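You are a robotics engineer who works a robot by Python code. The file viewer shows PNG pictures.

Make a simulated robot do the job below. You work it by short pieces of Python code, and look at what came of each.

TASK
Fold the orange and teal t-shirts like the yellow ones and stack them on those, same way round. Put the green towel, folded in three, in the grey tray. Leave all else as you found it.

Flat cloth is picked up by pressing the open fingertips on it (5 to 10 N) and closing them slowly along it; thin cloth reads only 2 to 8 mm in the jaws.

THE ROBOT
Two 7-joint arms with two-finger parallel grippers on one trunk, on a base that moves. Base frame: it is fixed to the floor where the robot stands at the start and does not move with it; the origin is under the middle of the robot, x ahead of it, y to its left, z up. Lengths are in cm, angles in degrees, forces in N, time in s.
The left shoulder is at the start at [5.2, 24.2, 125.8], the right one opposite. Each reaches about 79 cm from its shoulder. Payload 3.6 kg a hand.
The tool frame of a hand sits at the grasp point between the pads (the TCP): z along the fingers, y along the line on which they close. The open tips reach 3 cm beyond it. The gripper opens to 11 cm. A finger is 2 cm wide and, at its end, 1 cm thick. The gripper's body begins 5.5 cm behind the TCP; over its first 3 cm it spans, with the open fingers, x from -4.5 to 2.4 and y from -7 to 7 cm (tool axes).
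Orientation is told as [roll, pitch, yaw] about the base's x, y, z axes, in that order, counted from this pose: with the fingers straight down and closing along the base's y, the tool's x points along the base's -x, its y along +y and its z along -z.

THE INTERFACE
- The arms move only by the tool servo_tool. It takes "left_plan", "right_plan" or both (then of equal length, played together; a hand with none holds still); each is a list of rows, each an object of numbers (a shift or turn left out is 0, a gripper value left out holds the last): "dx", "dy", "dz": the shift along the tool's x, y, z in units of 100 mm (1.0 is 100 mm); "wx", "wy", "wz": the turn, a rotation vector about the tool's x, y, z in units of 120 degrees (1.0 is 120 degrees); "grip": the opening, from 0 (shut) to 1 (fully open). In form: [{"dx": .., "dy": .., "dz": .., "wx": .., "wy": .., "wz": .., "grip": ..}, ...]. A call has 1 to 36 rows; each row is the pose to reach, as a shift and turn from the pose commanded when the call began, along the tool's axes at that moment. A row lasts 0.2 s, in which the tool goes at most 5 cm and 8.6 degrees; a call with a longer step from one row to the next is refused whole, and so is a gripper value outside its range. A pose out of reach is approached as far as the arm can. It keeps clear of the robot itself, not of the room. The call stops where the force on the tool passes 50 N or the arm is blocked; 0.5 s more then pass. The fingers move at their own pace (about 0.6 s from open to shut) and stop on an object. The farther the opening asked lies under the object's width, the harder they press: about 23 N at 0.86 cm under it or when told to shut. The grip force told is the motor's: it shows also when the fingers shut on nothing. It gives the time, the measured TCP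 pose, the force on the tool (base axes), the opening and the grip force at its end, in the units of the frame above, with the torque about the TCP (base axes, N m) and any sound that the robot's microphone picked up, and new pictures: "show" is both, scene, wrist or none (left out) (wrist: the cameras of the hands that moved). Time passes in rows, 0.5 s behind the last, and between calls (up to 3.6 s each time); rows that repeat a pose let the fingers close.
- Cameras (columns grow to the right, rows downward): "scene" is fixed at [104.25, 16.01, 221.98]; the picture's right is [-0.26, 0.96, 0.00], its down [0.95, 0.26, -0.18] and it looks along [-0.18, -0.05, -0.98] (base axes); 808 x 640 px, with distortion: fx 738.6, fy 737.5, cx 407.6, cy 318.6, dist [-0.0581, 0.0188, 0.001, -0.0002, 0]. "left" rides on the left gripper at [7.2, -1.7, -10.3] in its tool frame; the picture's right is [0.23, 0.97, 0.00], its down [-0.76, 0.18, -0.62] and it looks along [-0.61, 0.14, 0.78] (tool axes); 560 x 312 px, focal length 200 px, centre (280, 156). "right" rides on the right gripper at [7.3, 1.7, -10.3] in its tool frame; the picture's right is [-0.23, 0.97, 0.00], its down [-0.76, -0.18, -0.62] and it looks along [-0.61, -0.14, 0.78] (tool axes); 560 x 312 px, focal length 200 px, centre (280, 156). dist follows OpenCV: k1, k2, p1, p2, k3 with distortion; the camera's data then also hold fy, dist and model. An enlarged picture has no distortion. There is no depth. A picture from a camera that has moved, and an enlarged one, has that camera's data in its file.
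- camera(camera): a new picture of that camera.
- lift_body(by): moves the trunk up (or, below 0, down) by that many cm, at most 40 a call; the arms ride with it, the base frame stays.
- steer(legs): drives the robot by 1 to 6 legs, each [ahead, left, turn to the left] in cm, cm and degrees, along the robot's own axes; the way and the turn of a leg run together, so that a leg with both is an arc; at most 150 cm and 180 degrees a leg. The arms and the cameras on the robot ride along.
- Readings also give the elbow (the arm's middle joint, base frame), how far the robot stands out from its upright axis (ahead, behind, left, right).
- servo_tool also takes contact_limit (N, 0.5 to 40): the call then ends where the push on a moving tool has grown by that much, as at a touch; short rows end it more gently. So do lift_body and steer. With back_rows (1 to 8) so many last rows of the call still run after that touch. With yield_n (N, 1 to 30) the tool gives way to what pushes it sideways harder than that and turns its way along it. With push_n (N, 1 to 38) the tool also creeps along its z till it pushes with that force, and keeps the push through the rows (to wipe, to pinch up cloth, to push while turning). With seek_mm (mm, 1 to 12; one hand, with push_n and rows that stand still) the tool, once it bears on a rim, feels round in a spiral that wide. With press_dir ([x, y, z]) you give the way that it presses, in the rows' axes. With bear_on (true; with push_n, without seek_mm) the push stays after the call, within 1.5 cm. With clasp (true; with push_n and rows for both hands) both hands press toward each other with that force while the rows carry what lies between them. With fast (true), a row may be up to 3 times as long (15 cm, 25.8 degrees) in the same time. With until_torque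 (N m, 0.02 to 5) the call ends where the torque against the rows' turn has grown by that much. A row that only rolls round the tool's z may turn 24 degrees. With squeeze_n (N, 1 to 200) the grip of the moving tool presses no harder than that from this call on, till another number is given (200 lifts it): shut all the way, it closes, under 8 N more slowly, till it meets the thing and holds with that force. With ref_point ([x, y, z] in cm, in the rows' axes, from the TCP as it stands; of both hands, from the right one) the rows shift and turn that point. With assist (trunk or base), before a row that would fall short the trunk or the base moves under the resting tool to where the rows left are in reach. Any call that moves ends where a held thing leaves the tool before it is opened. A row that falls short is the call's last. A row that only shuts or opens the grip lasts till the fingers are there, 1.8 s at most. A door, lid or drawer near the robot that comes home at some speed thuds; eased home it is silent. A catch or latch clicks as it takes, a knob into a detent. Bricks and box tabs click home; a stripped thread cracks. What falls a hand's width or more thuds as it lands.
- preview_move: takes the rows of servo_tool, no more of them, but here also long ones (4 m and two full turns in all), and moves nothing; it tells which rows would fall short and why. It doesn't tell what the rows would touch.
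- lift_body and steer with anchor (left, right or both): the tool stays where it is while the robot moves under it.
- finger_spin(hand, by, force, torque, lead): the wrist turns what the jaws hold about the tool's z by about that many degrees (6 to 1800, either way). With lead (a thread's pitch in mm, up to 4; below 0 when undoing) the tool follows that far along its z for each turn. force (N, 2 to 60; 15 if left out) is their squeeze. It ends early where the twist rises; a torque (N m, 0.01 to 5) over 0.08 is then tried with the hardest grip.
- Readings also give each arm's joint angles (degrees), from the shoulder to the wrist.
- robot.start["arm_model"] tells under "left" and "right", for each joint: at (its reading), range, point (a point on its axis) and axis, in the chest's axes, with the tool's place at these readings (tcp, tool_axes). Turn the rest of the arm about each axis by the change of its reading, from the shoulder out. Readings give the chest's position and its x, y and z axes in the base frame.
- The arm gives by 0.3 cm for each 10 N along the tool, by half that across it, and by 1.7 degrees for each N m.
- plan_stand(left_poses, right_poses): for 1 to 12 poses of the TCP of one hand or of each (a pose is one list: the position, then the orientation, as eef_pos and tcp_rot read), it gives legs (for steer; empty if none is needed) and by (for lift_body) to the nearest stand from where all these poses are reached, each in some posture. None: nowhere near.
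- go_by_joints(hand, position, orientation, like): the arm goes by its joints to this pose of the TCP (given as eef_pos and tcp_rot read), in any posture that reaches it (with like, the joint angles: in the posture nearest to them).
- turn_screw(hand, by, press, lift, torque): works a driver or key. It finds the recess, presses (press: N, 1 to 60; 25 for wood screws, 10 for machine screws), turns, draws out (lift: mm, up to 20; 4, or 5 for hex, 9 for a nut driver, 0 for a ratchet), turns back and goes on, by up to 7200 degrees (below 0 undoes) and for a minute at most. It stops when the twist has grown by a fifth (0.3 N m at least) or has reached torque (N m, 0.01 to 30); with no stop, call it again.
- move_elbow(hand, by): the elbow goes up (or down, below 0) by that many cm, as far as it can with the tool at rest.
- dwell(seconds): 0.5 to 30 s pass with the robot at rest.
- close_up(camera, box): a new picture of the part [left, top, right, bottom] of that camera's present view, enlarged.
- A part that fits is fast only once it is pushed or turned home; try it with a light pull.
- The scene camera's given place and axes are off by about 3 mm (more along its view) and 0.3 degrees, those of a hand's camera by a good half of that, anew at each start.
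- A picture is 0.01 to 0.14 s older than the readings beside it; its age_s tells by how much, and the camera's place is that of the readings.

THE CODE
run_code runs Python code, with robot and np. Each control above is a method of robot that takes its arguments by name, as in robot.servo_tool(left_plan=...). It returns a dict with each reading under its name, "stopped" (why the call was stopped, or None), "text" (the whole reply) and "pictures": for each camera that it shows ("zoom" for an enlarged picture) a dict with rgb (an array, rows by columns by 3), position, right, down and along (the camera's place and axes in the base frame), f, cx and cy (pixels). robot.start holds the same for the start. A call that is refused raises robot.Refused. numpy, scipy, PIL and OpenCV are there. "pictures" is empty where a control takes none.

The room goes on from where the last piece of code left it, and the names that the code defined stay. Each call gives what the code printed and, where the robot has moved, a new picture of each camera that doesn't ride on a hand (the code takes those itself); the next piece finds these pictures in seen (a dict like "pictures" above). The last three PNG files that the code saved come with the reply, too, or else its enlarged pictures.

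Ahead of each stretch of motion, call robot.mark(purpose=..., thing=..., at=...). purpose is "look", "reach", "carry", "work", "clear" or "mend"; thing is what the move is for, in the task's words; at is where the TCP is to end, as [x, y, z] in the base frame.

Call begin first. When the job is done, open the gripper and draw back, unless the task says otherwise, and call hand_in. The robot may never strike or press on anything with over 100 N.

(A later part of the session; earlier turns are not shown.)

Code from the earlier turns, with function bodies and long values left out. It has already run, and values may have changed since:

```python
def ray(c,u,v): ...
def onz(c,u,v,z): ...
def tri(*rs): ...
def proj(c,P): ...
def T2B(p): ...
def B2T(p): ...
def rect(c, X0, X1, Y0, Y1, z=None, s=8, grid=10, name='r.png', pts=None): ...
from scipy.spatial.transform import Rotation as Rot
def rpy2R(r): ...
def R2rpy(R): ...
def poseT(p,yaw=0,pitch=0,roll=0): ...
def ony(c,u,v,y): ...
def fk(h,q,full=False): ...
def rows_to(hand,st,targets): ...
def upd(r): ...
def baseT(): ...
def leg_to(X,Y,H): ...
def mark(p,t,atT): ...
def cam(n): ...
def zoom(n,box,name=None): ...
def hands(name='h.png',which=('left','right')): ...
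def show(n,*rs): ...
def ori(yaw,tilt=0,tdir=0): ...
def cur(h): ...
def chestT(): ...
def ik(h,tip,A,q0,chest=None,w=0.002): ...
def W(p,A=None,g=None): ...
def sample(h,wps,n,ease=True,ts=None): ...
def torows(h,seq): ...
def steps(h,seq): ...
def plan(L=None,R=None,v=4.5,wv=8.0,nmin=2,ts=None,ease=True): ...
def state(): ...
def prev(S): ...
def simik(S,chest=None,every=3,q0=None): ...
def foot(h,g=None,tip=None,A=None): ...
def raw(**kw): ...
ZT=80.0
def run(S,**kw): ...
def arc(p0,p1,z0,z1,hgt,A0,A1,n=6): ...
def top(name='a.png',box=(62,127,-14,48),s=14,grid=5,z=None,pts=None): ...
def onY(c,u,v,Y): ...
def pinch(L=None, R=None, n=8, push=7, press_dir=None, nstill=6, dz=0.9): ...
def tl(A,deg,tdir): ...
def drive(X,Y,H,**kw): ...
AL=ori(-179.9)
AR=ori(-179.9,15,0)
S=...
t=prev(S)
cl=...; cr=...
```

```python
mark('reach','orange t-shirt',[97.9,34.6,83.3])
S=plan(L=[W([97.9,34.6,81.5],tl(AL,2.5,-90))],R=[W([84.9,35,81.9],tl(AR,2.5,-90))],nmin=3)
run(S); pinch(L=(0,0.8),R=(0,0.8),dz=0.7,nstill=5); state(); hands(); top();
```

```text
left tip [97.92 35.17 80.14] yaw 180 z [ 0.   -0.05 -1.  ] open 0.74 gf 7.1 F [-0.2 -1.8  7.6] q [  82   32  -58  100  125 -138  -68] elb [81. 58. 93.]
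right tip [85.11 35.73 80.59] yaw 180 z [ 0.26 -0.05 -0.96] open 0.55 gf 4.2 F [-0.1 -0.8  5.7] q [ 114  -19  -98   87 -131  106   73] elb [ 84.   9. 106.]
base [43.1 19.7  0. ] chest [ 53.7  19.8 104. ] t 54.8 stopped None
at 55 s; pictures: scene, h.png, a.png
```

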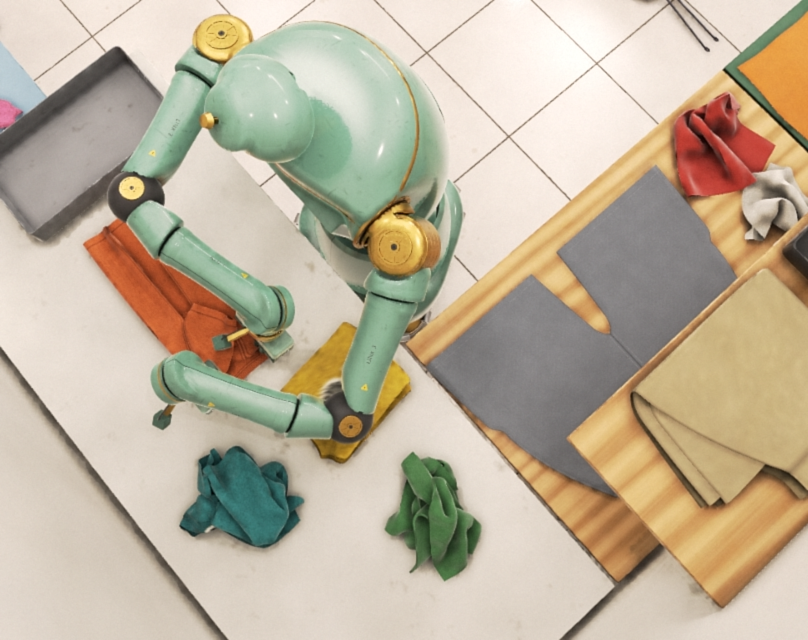

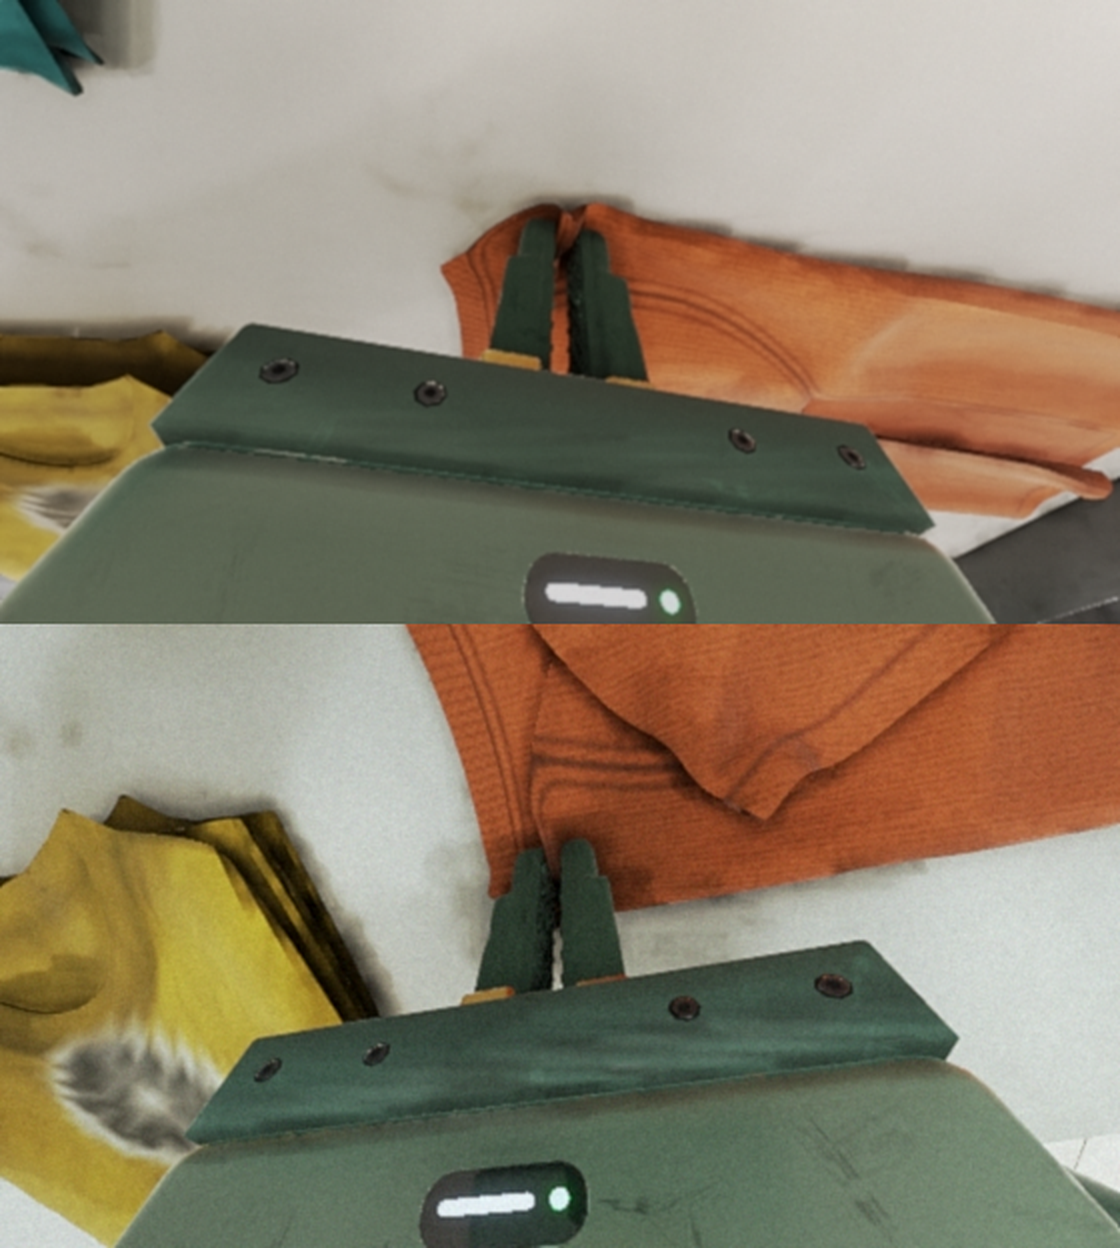

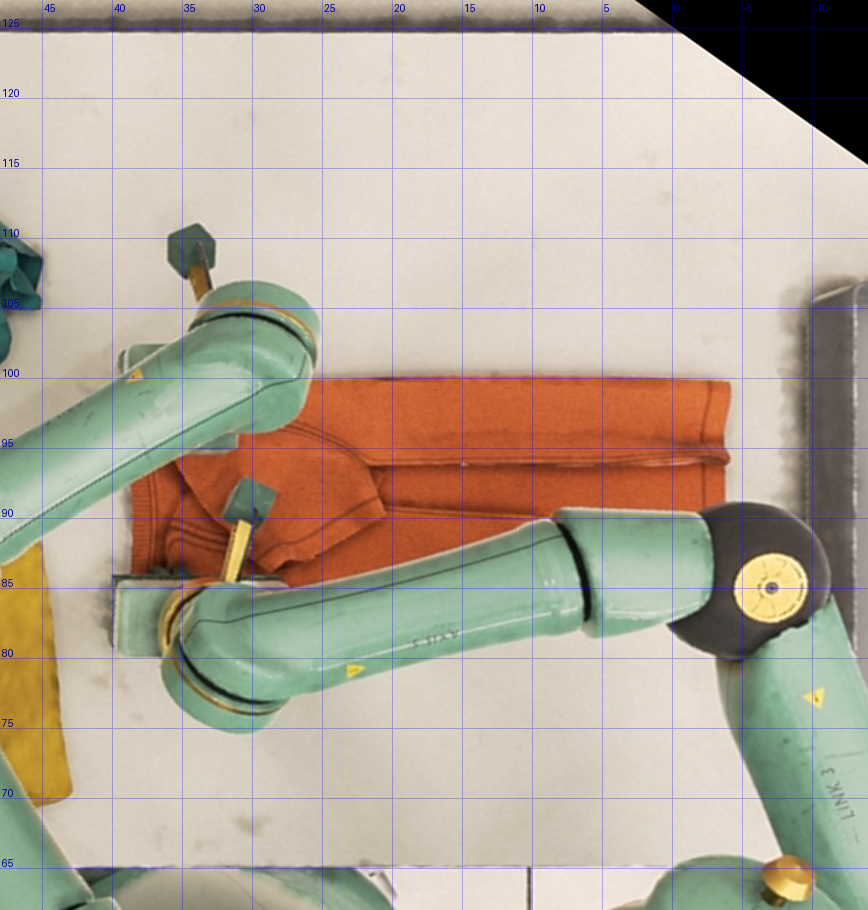

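```python
mark('work','orange t-shirt',[97.9,37,88])
S=plan(L=[W([97.9,35.8,81.6],AL),W([97.9,37,85],AL)],R=[W([85.0,36.2,81.9],AR),W([84.9,37.3,85.2],AR)],nmin=7,ts=[0,1,2])
print(prev(S)); run(S); state(); hands(); zoom('right',[190,40,370,160],'b.png');
```

```text
every row is in reach
left tip [97.94 37.17 84.68] yaw 180 z [ 0.    0.01 -1.  ] open 0.31 gf 23.3 F [-0.5 -0.1 -0.3] q [  95   35  -66  100  134 -138  -66] elb [82. 60. 98.]
right tip [84.91 37.35 84.91] yaw -180 z [ 0.26  0.   -0.97] open 0.24 gf 23.3 F [ 0.4 -0.  -0.5] q [ 118  -19  -92   86 -129  108   71] elb [ 84.   9. 108.]
base [43.1 19.7  0. ] chest [ 53.9  19.8 104. ] t 56.7 stopped None
at 57 s; pictures: scene, h.png, b.png
```

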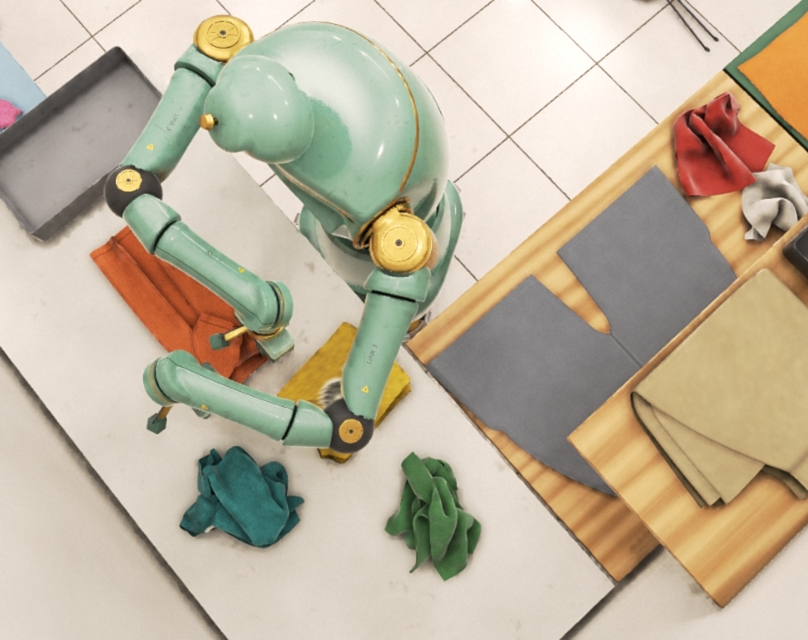

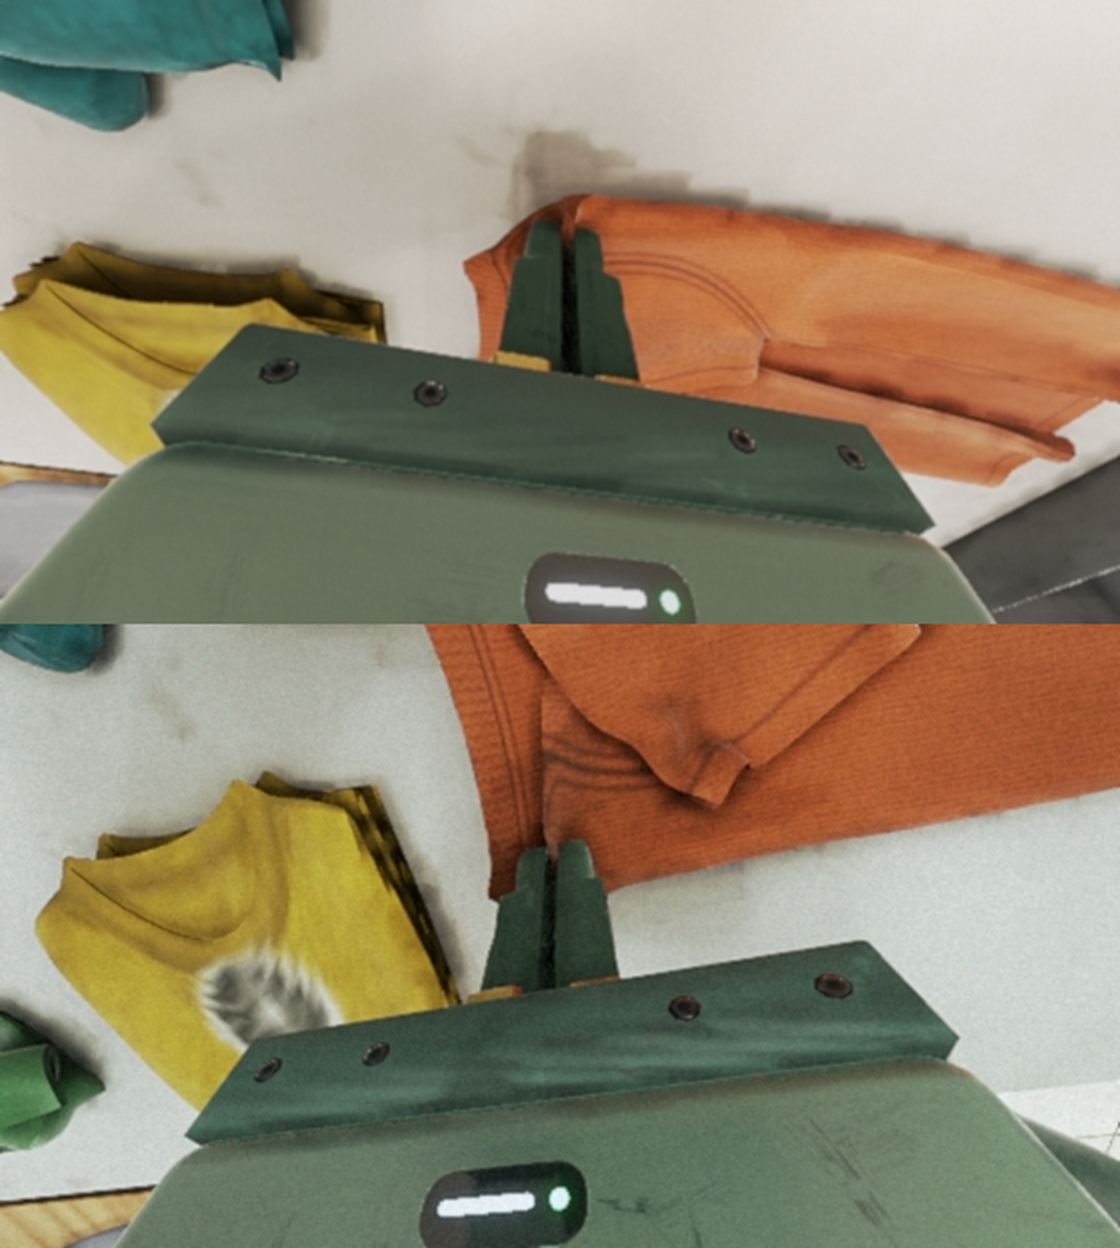

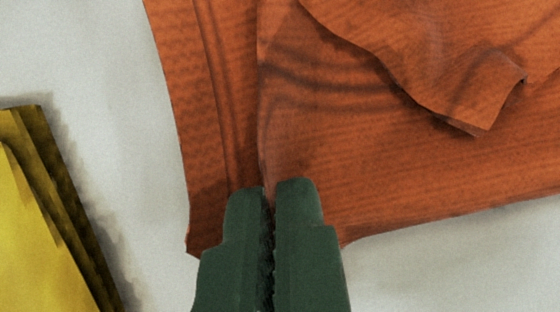

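```python
print(B2T(onz(seen['scene'],91,254,ZT)).round(1))
mark('work','orange t-shirt',[97.9,1.5,85])
S=plan(L=[W([97.9,34.5,89.5],tl(AL,3,90)),W([97.9,30.5,93],tl(AL,6,90)),W([97.9,26,95],tl(AL,9,90))],
       R=[W([84.8,34.5,89.6],tl(AR,3,90)),W([84.8,30.5,93.1],tl(AR,6,90)),W([84.8,26,95.1],tl(AR,9,90))],nmin=10)
t=prev(S); print(t); run(S)
b=baseT(); drive(b[0]-0.3,b[1]-11.5,0); state(); top(); hands();
```

```text
[99.7 -1.3 80. ]
every row is in reach
drive -> [42.1  8.5 -0.2] None []
left tip [97.64 14.27 95.04] yaw -180 z [ 0.    0.15 -0.99] open 0.29 gf 22.7 F [-0.5 -0.1 -0.3] q [ 122   13  -86   82  152 -137  -58] elb [ 85.  37. 112.]
right tip [84.6  14.31 95.1 ] yaw 180 z [ 0.26  0.15 -0.95] open 0.24 gf 23.1 F [ 0.3 -0.5 -0.3] q [ 124    7  -79  113 -123  111   72] elb [ 85. -17. 113.]
base [42.1  8.5 -0.2] chest [ 53.5   8.3 104.1] t 60.8 stopped None
at 62 s; pictures: scene, a.png, h.png
```

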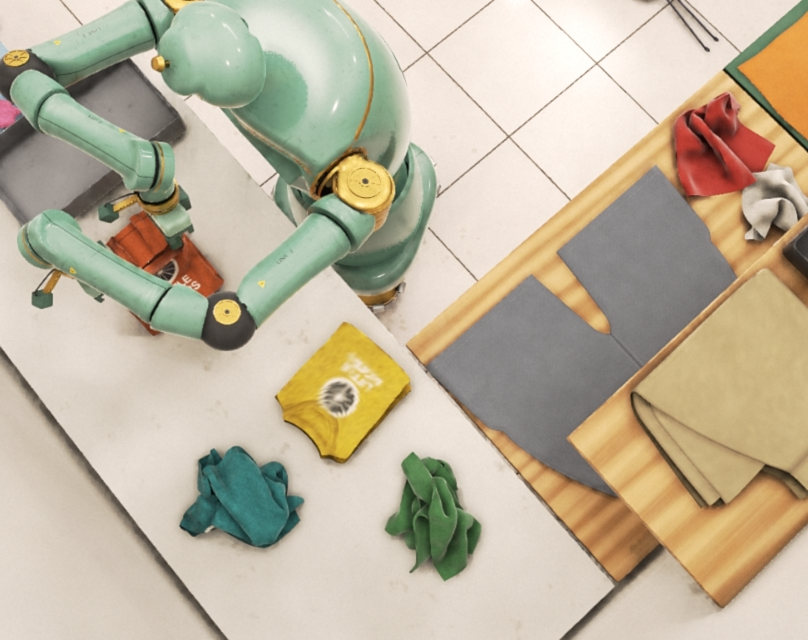

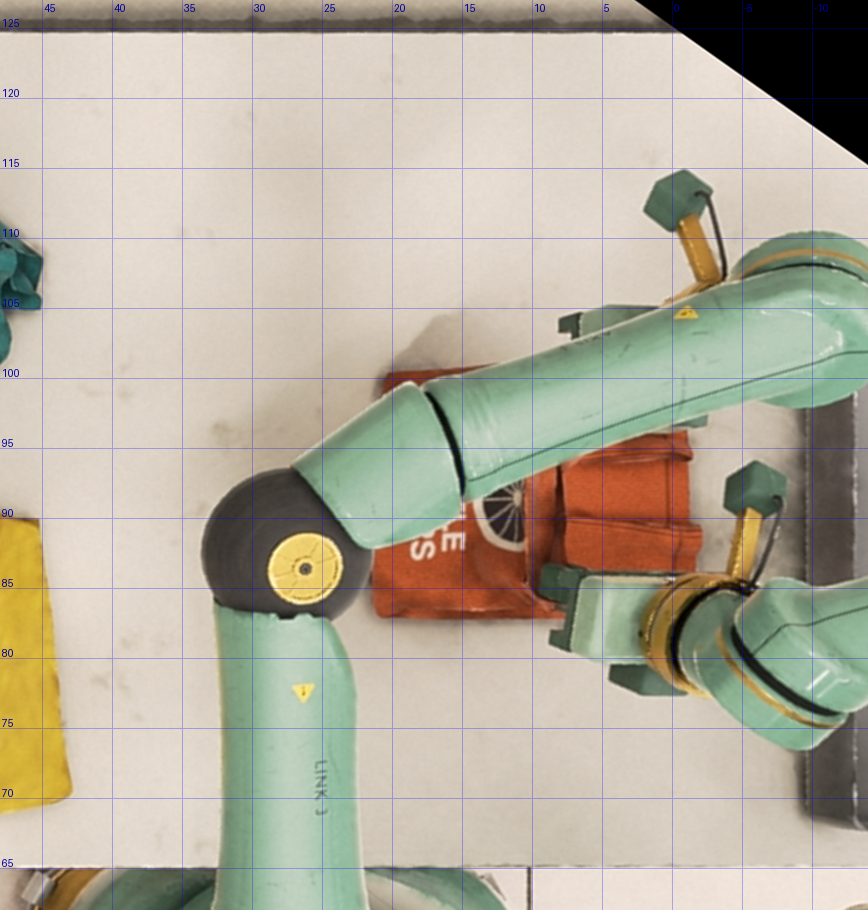

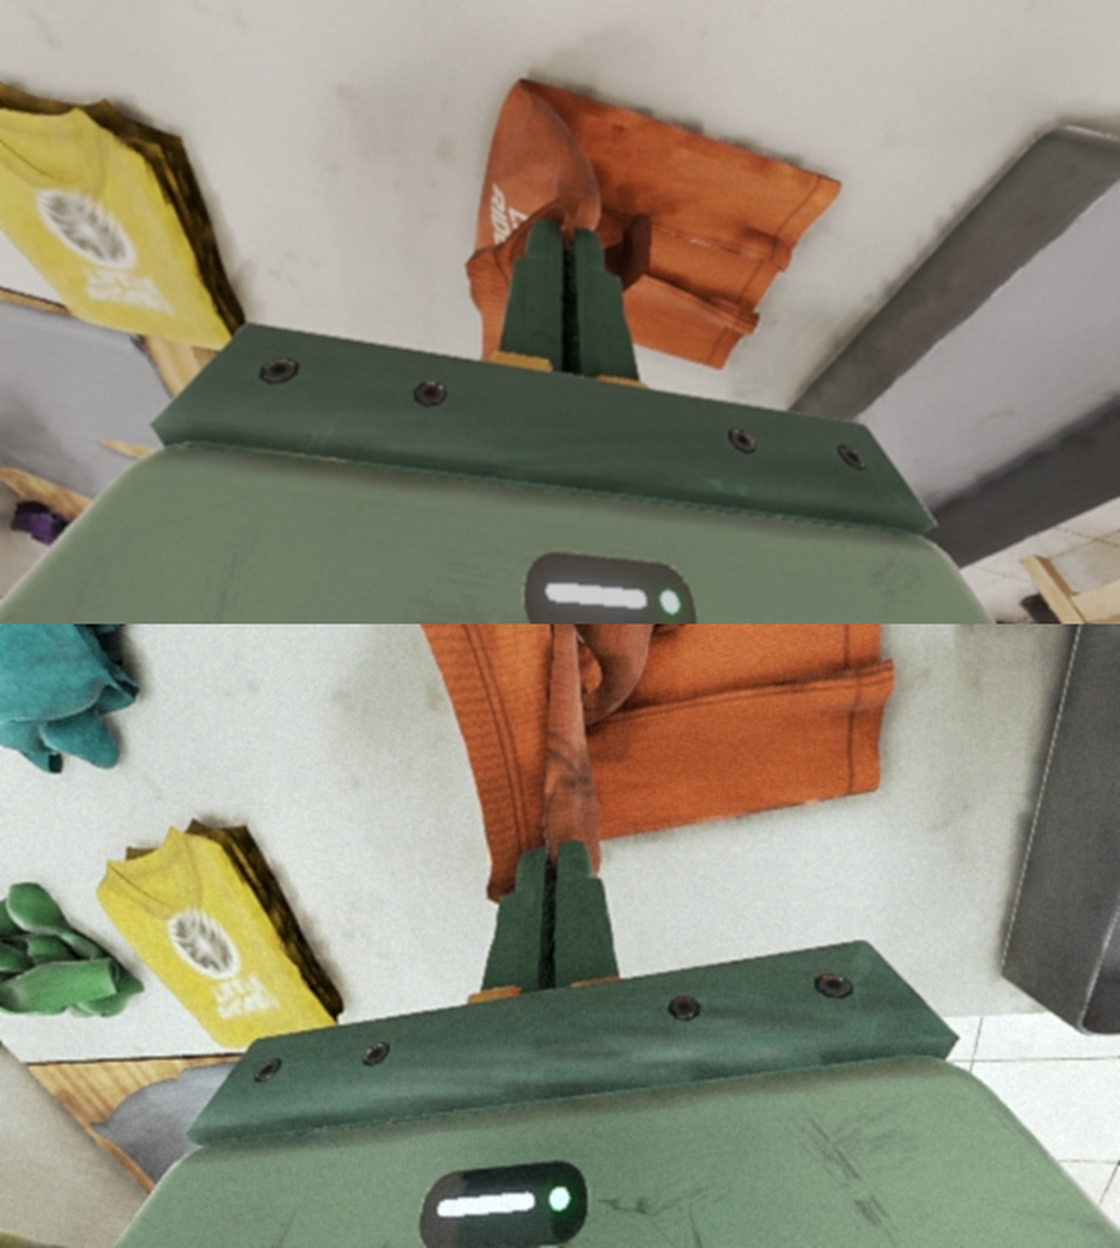

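```python
S=plan(L=[W([97.9,9.5,92],tl(AL,15,90)),W([98,5,87.5],tl(AL,22,90)),W([98,2.0,82.6],tl(AL,28,90))],
       R=[W([84.7,9.5,92.1],tl(AR,15,90)),W([84.7,5,87.6],tl(AR,22,90)),W([84.7,2.0,82.8],tl(AR,28,90))],nmin=12)
t=prev(S); print(t)
if 'every' in t: run(S); state(); top(); hands();
```

```text
left hand would fall short: row 11, 12 (row 11: joint 2 at its end (1 is at the shoulder); short by 0.6 cm and 1.0 degrees; no clear posture reaches the last pose from here; it does with the base 0.0 cm ahead and -10.0 to the left; it does with the tool turned by [-28.0, -4.0, -10.0] degrees about the base axes; with assist the robot looks for a place from which the rows are in reach)
at 62 s; pictures: scene
```

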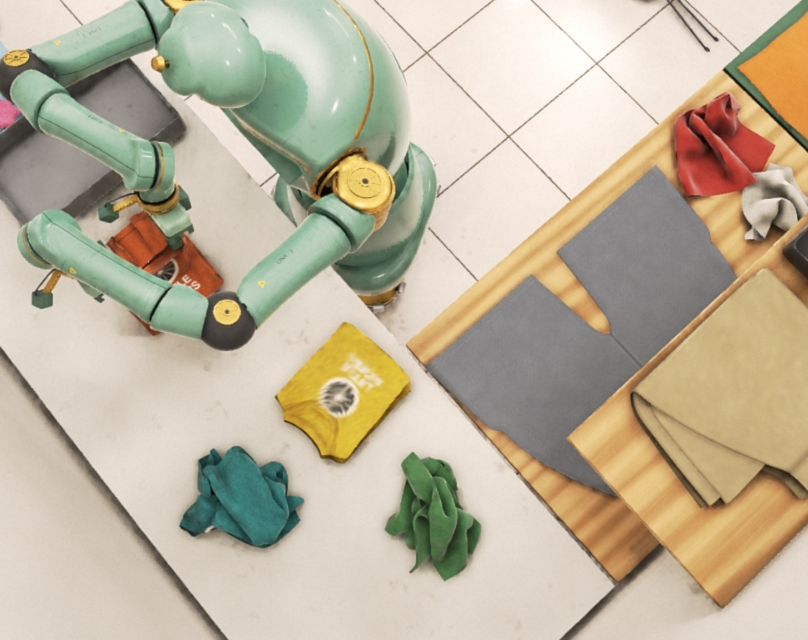

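```python
S=plan(L=[W([97.9,9.5,92],tl(AL,15,90)),W([98,5,87.5],tl(AL,20,90)),W([98,2.0,82.5],tl(AL,23,90))],
       R=[W([84.7,9.5,92.1],tl(AR,15,90)),W([84.7,5,87.6],tl(AR,22,90)),W([84.7,2.0,82.7],tl(AR,26,90))],nmin=12)
t=prev(S); print(t)
if 'every' in t: run(S); state(); top(); hands();
```

```text
every row is in reach
left tip [97.98  2.04 82.54] yaw -180 z [ 0.    0.39 -0.92] open 0.29 gf 22.6 F [-1.1  0.2  0.2] q [ 110  -21  -95   45  138 -138  -63] elb [ 84.  19. 104.]
right tip [84.72  2.03 82.69] yaw -180 z [ 0.26  0.42 -0.87] open 0.24 gf 23.4 F [ 1.2 -0.   0.5] q [  96   45  -82  142 -139   86   75] elb [ 79. -36.  99.]
base [42.1  8.5 -0.2] chest [ 53.5   8.3 104.1] t 64.9 stopped None
at 65 s; pictures: scene, a.png, h.png
```

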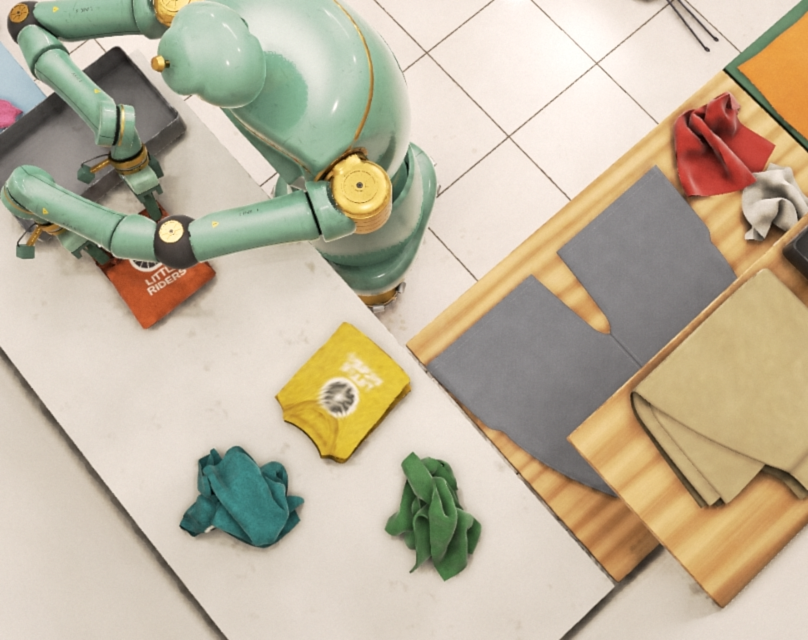

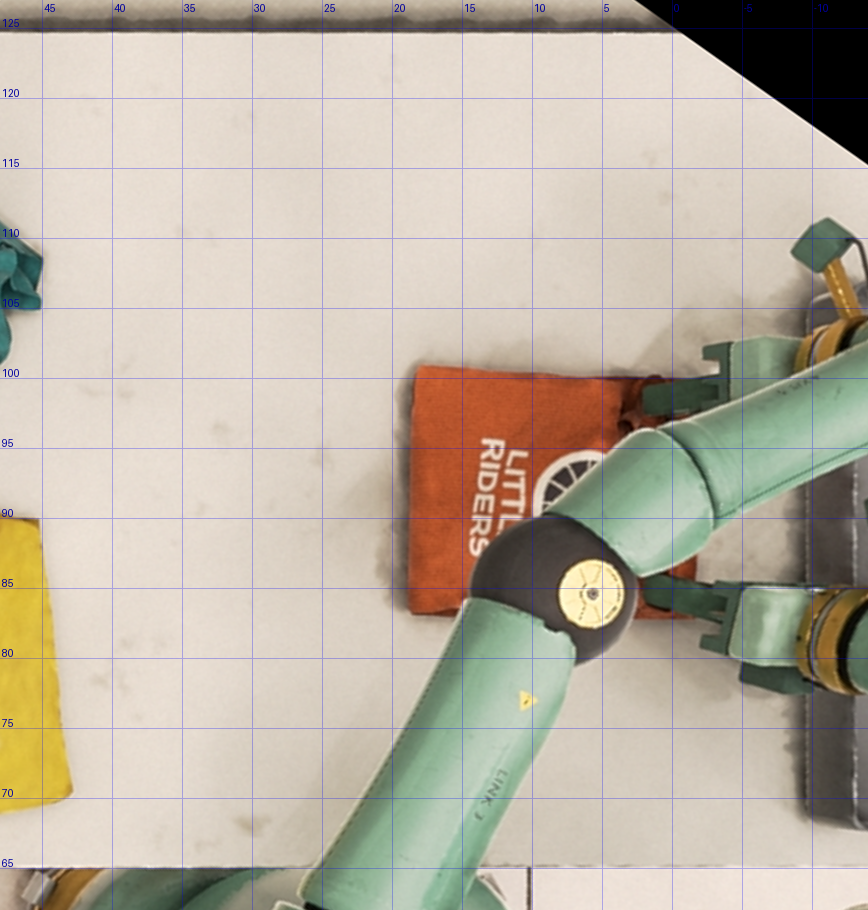

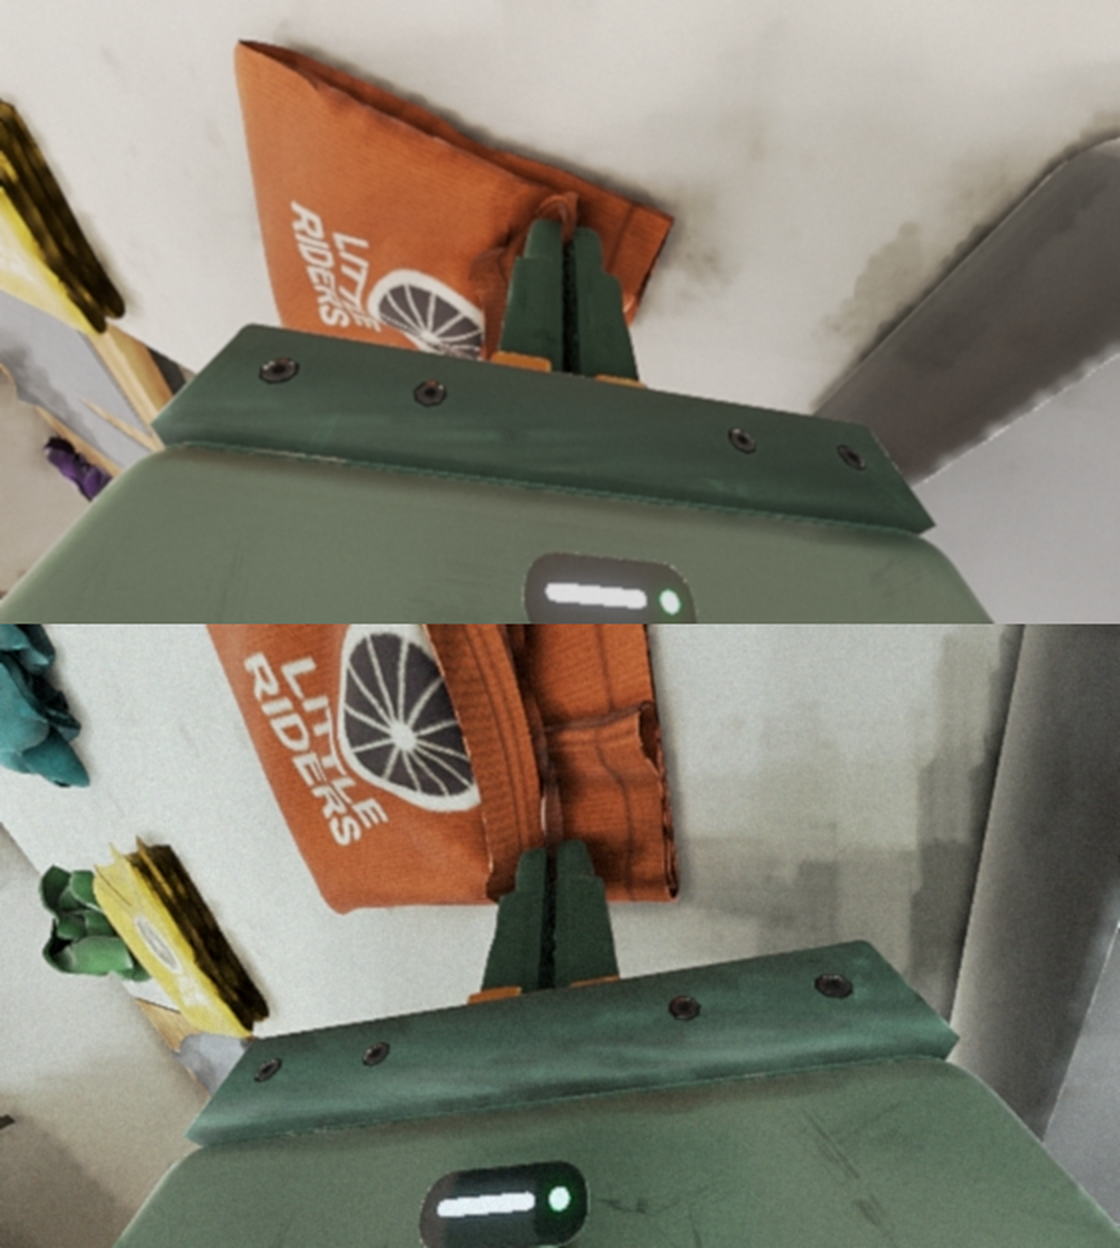

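```python
mark('clear','orange t-shirt',[98,-1.5,89])
S=plan(L=[W([98,1.2,83.2],tl(AL,19,90),3.6),W([98,-1.0,84.3],tl(AL,12,90),5),W([98,-1.5,86.5],tl(AL,7,90),5)],
       R=[W([84.7,1.2,83.4],tl(AR,21,90),3.6),W([84.7,-1.0,84.5],tl(AR,13,90),5),W([84.7,-1.5,86.7],tl(AR,7,90),5)],nmin=10,ts=[0,1.5,2.6,3.6])
t=prev(S); print(t)
run(S); state(); top(); cl,cr=hands();
```

```text
every row is in reach
left tip [97.98 -1.48 86.41] yaw 180 z [-0.    0.13 -0.99] open 5.04 gf 0.0 F [-0.1 -0.1  0. ] q [ 111  -16  -84   52  133 -128  -66] elb [ 85.  21. 105.]
right tip [84.69 -1.54 86.72] yaw 180 z [ 0.26  0.11 -0.96] open 4.97 gf 0.2 F [ 0.1  0.1 -0.1] q [ 113   38  -85  139 -131  108   67] elb [ 81. -33. 106.]
base [42.1  8.5 -0.2] chest [ 53.5   8.3 104.1] t 67.4 stopped None
at 67 s; pictures: scene, a.png, h.png
```

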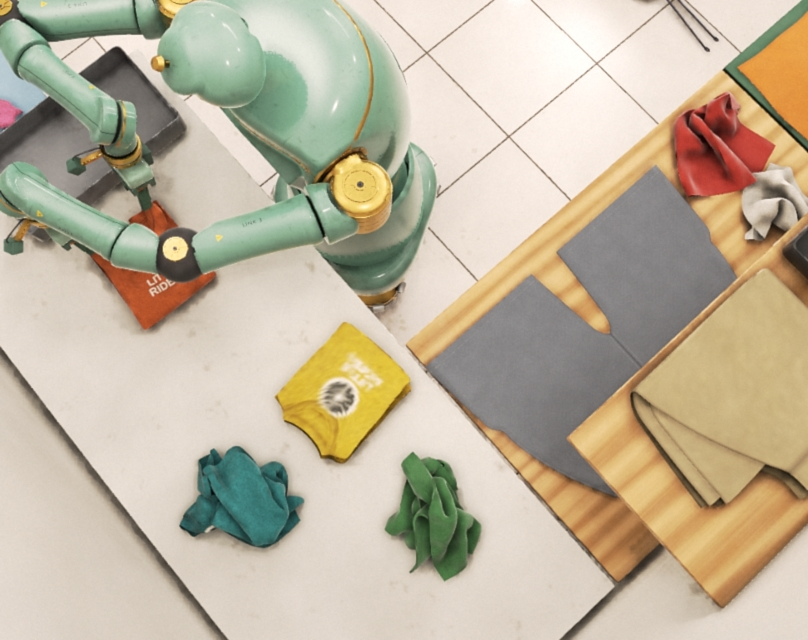

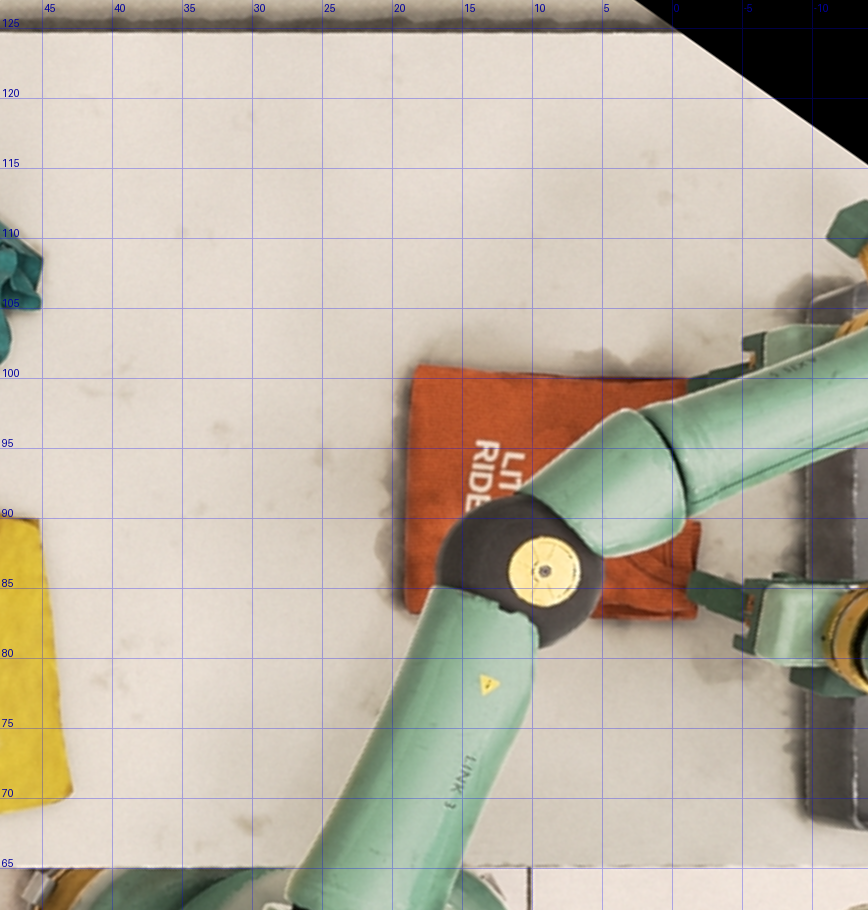

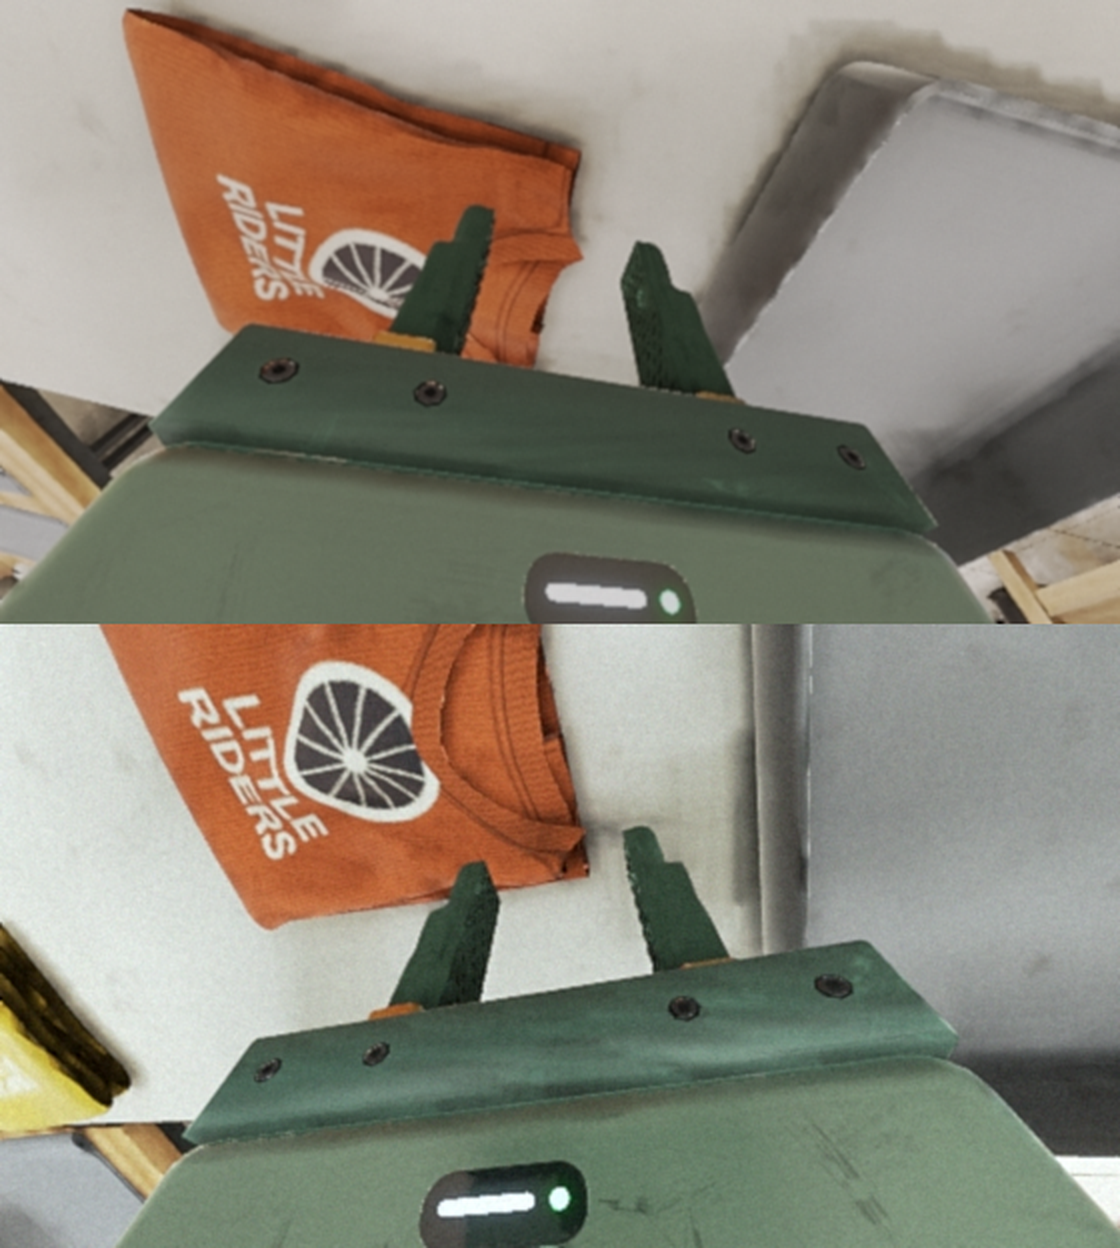

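```python
rect(cl,79,104,-8,22,z=ZT+.7,s=24,grid=2,name='a.png')
rect(cr,79,104,-8,22,z=ZT+.7,s=24,grid=2,name='b.png');
zoom('right',[180,0,340,150],'c.png');
```

```text
at 67 s; pictures: a.png, b.png, c.png
```

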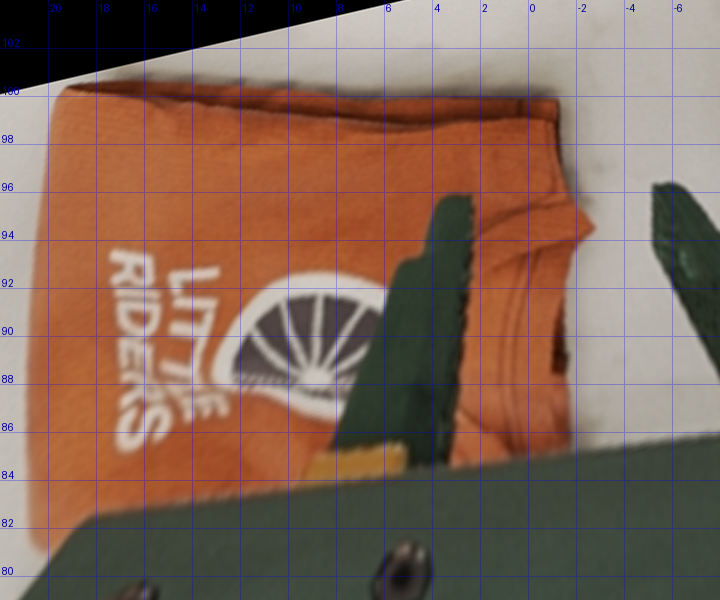

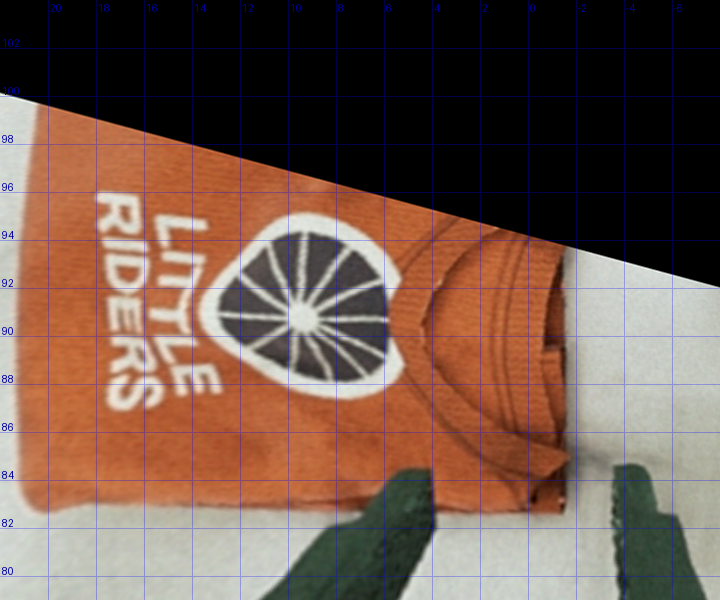

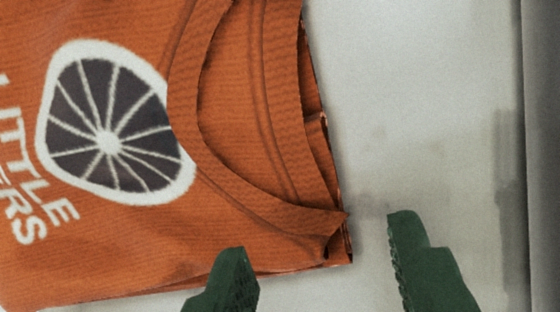

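```python
mark('reach','orange t-shirt',[98,0.6,83.2])
AL=ori(-179.9,6,180);AR=ori(-179.9,9,0)
S=plan(L=[W([98.0,0.5,83.8],tl(AL,4,90),5),W([98.0,0.6,81.6],tl(AL,3.5,90),5)],R=[W([84.6,0.3,84],tl(AR,4,90),5),W([84.6,0.4,81.8],tl(AR,3.5,90),5)],nmin=6)
t=prev(S); print(t)
if 'every' in t:
    run(S); pinch(L=(0,2.2),R=(0,2.2),dz=0.8,nstill=6,n=10,push=8); state(); hands();
```

```text
every row is in reach
left tip [97.87  2.67 80.5 ] yaw -180 z [-0.1   0.06 -0.99] open 0.79 gf 8.8 F [-0.4 -1.9  7.8] q [ 102   -5  -83   62  129 -123  -70] elb [ 86.  27. 101.]
right tip [84.63  2.65 80.9 ] yaw -180 z [ 0.16  0.06 -0.99] open 1.2 gf 21.2 F [ 1.4 -2.2  8.7] q [ 107   27  -91  129 -135  106   69] elb [ 84. -27. 103.]
base [42.1  8.5 -0.2] chest [ 53.4   8.3 104.1] t 72.9 stopped None
at 73 s; pictures: scene, h.png
```

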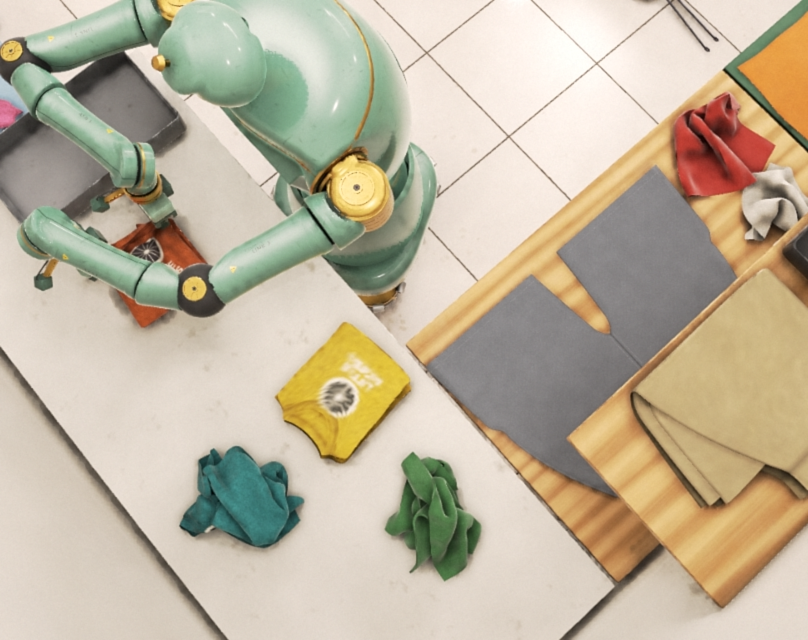

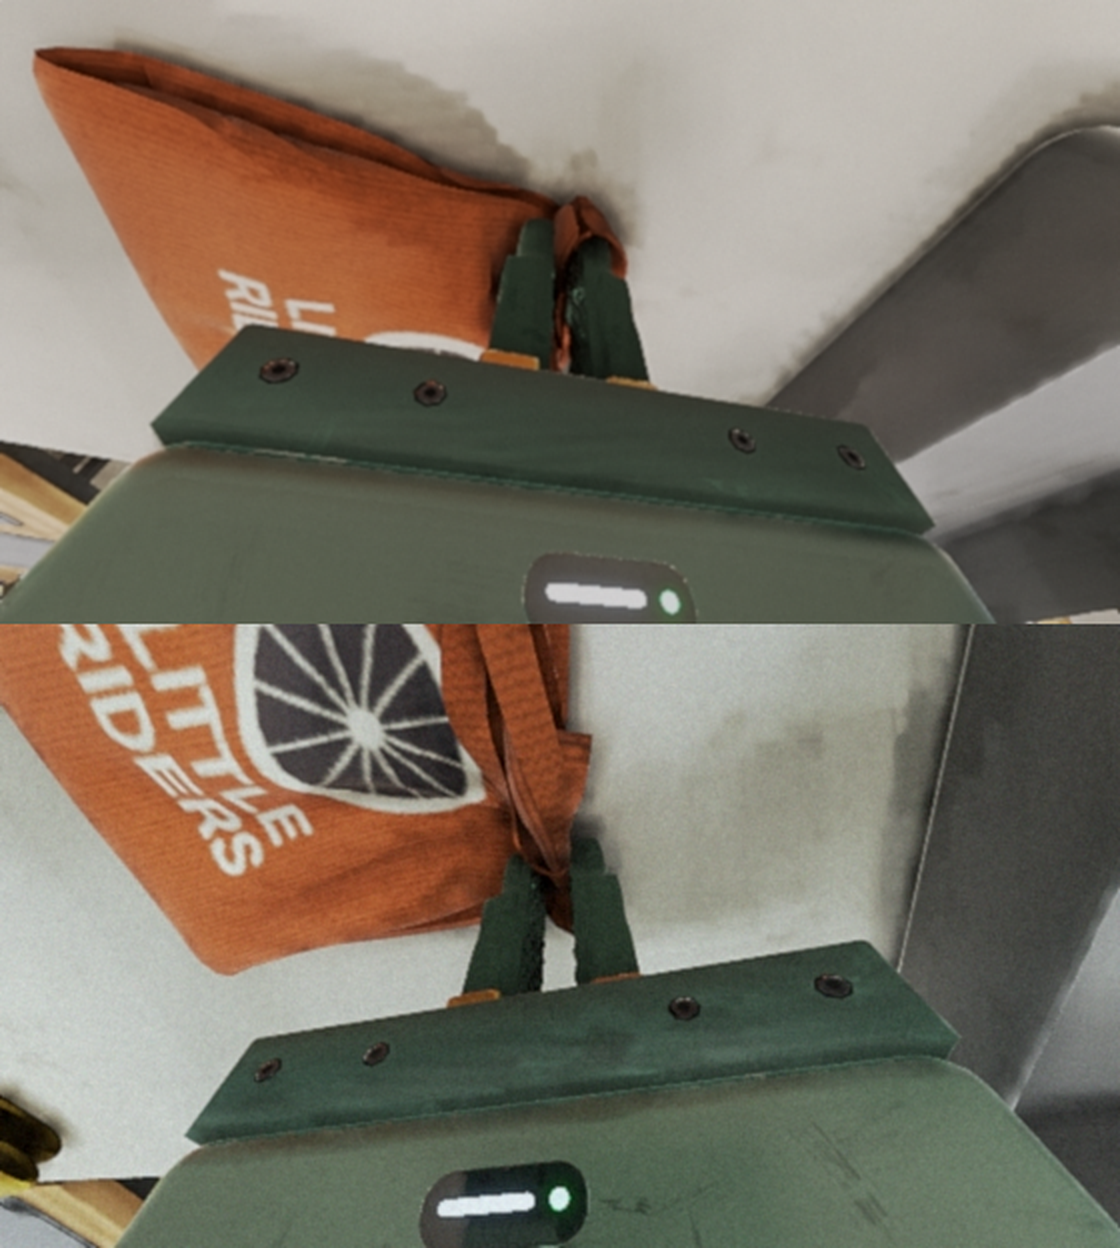

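```python
mark('carry','orange t-shirt',[91,10,106])
S=plan(L=[W([97.9,2.9,83],tl(AL,3,90)),W([97.9,5.5,89.5],tl(AL,2,90))],R=[W([84.6,2.9,83.3],tl(AR,3,90)),W([84.6,5.5,89.7],tl(AR,2,90))],nmin=8,ts=[0,1,2])
run(S); state(); hands(); top();
```

```text
left tip [98.03  5.67 89.18] yaw -180 z [-0.1   0.04 -0.99] open 0.72 gf 6.9 F [-0.5 -0.1 -0.3] q [ 112    1  -82   67  143 -130  -65] elb [ 87.  30. 106.]
right tip [84.64  5.51 89.4 ] yaw -180 z [ 0.15  0.04 -0.99] open 1.15 gf 20.8 F [ 0.5 -0.2 -0.3] q [ 117   20  -83  123 -124  114   65] elb [ 85. -24. 109.]
base [42.1  8.5 -0.2] chest [ 53.5   8.4 104. ] t 75.5 stopped None
at 76 s; pictures: scene, h.png, a.png
```

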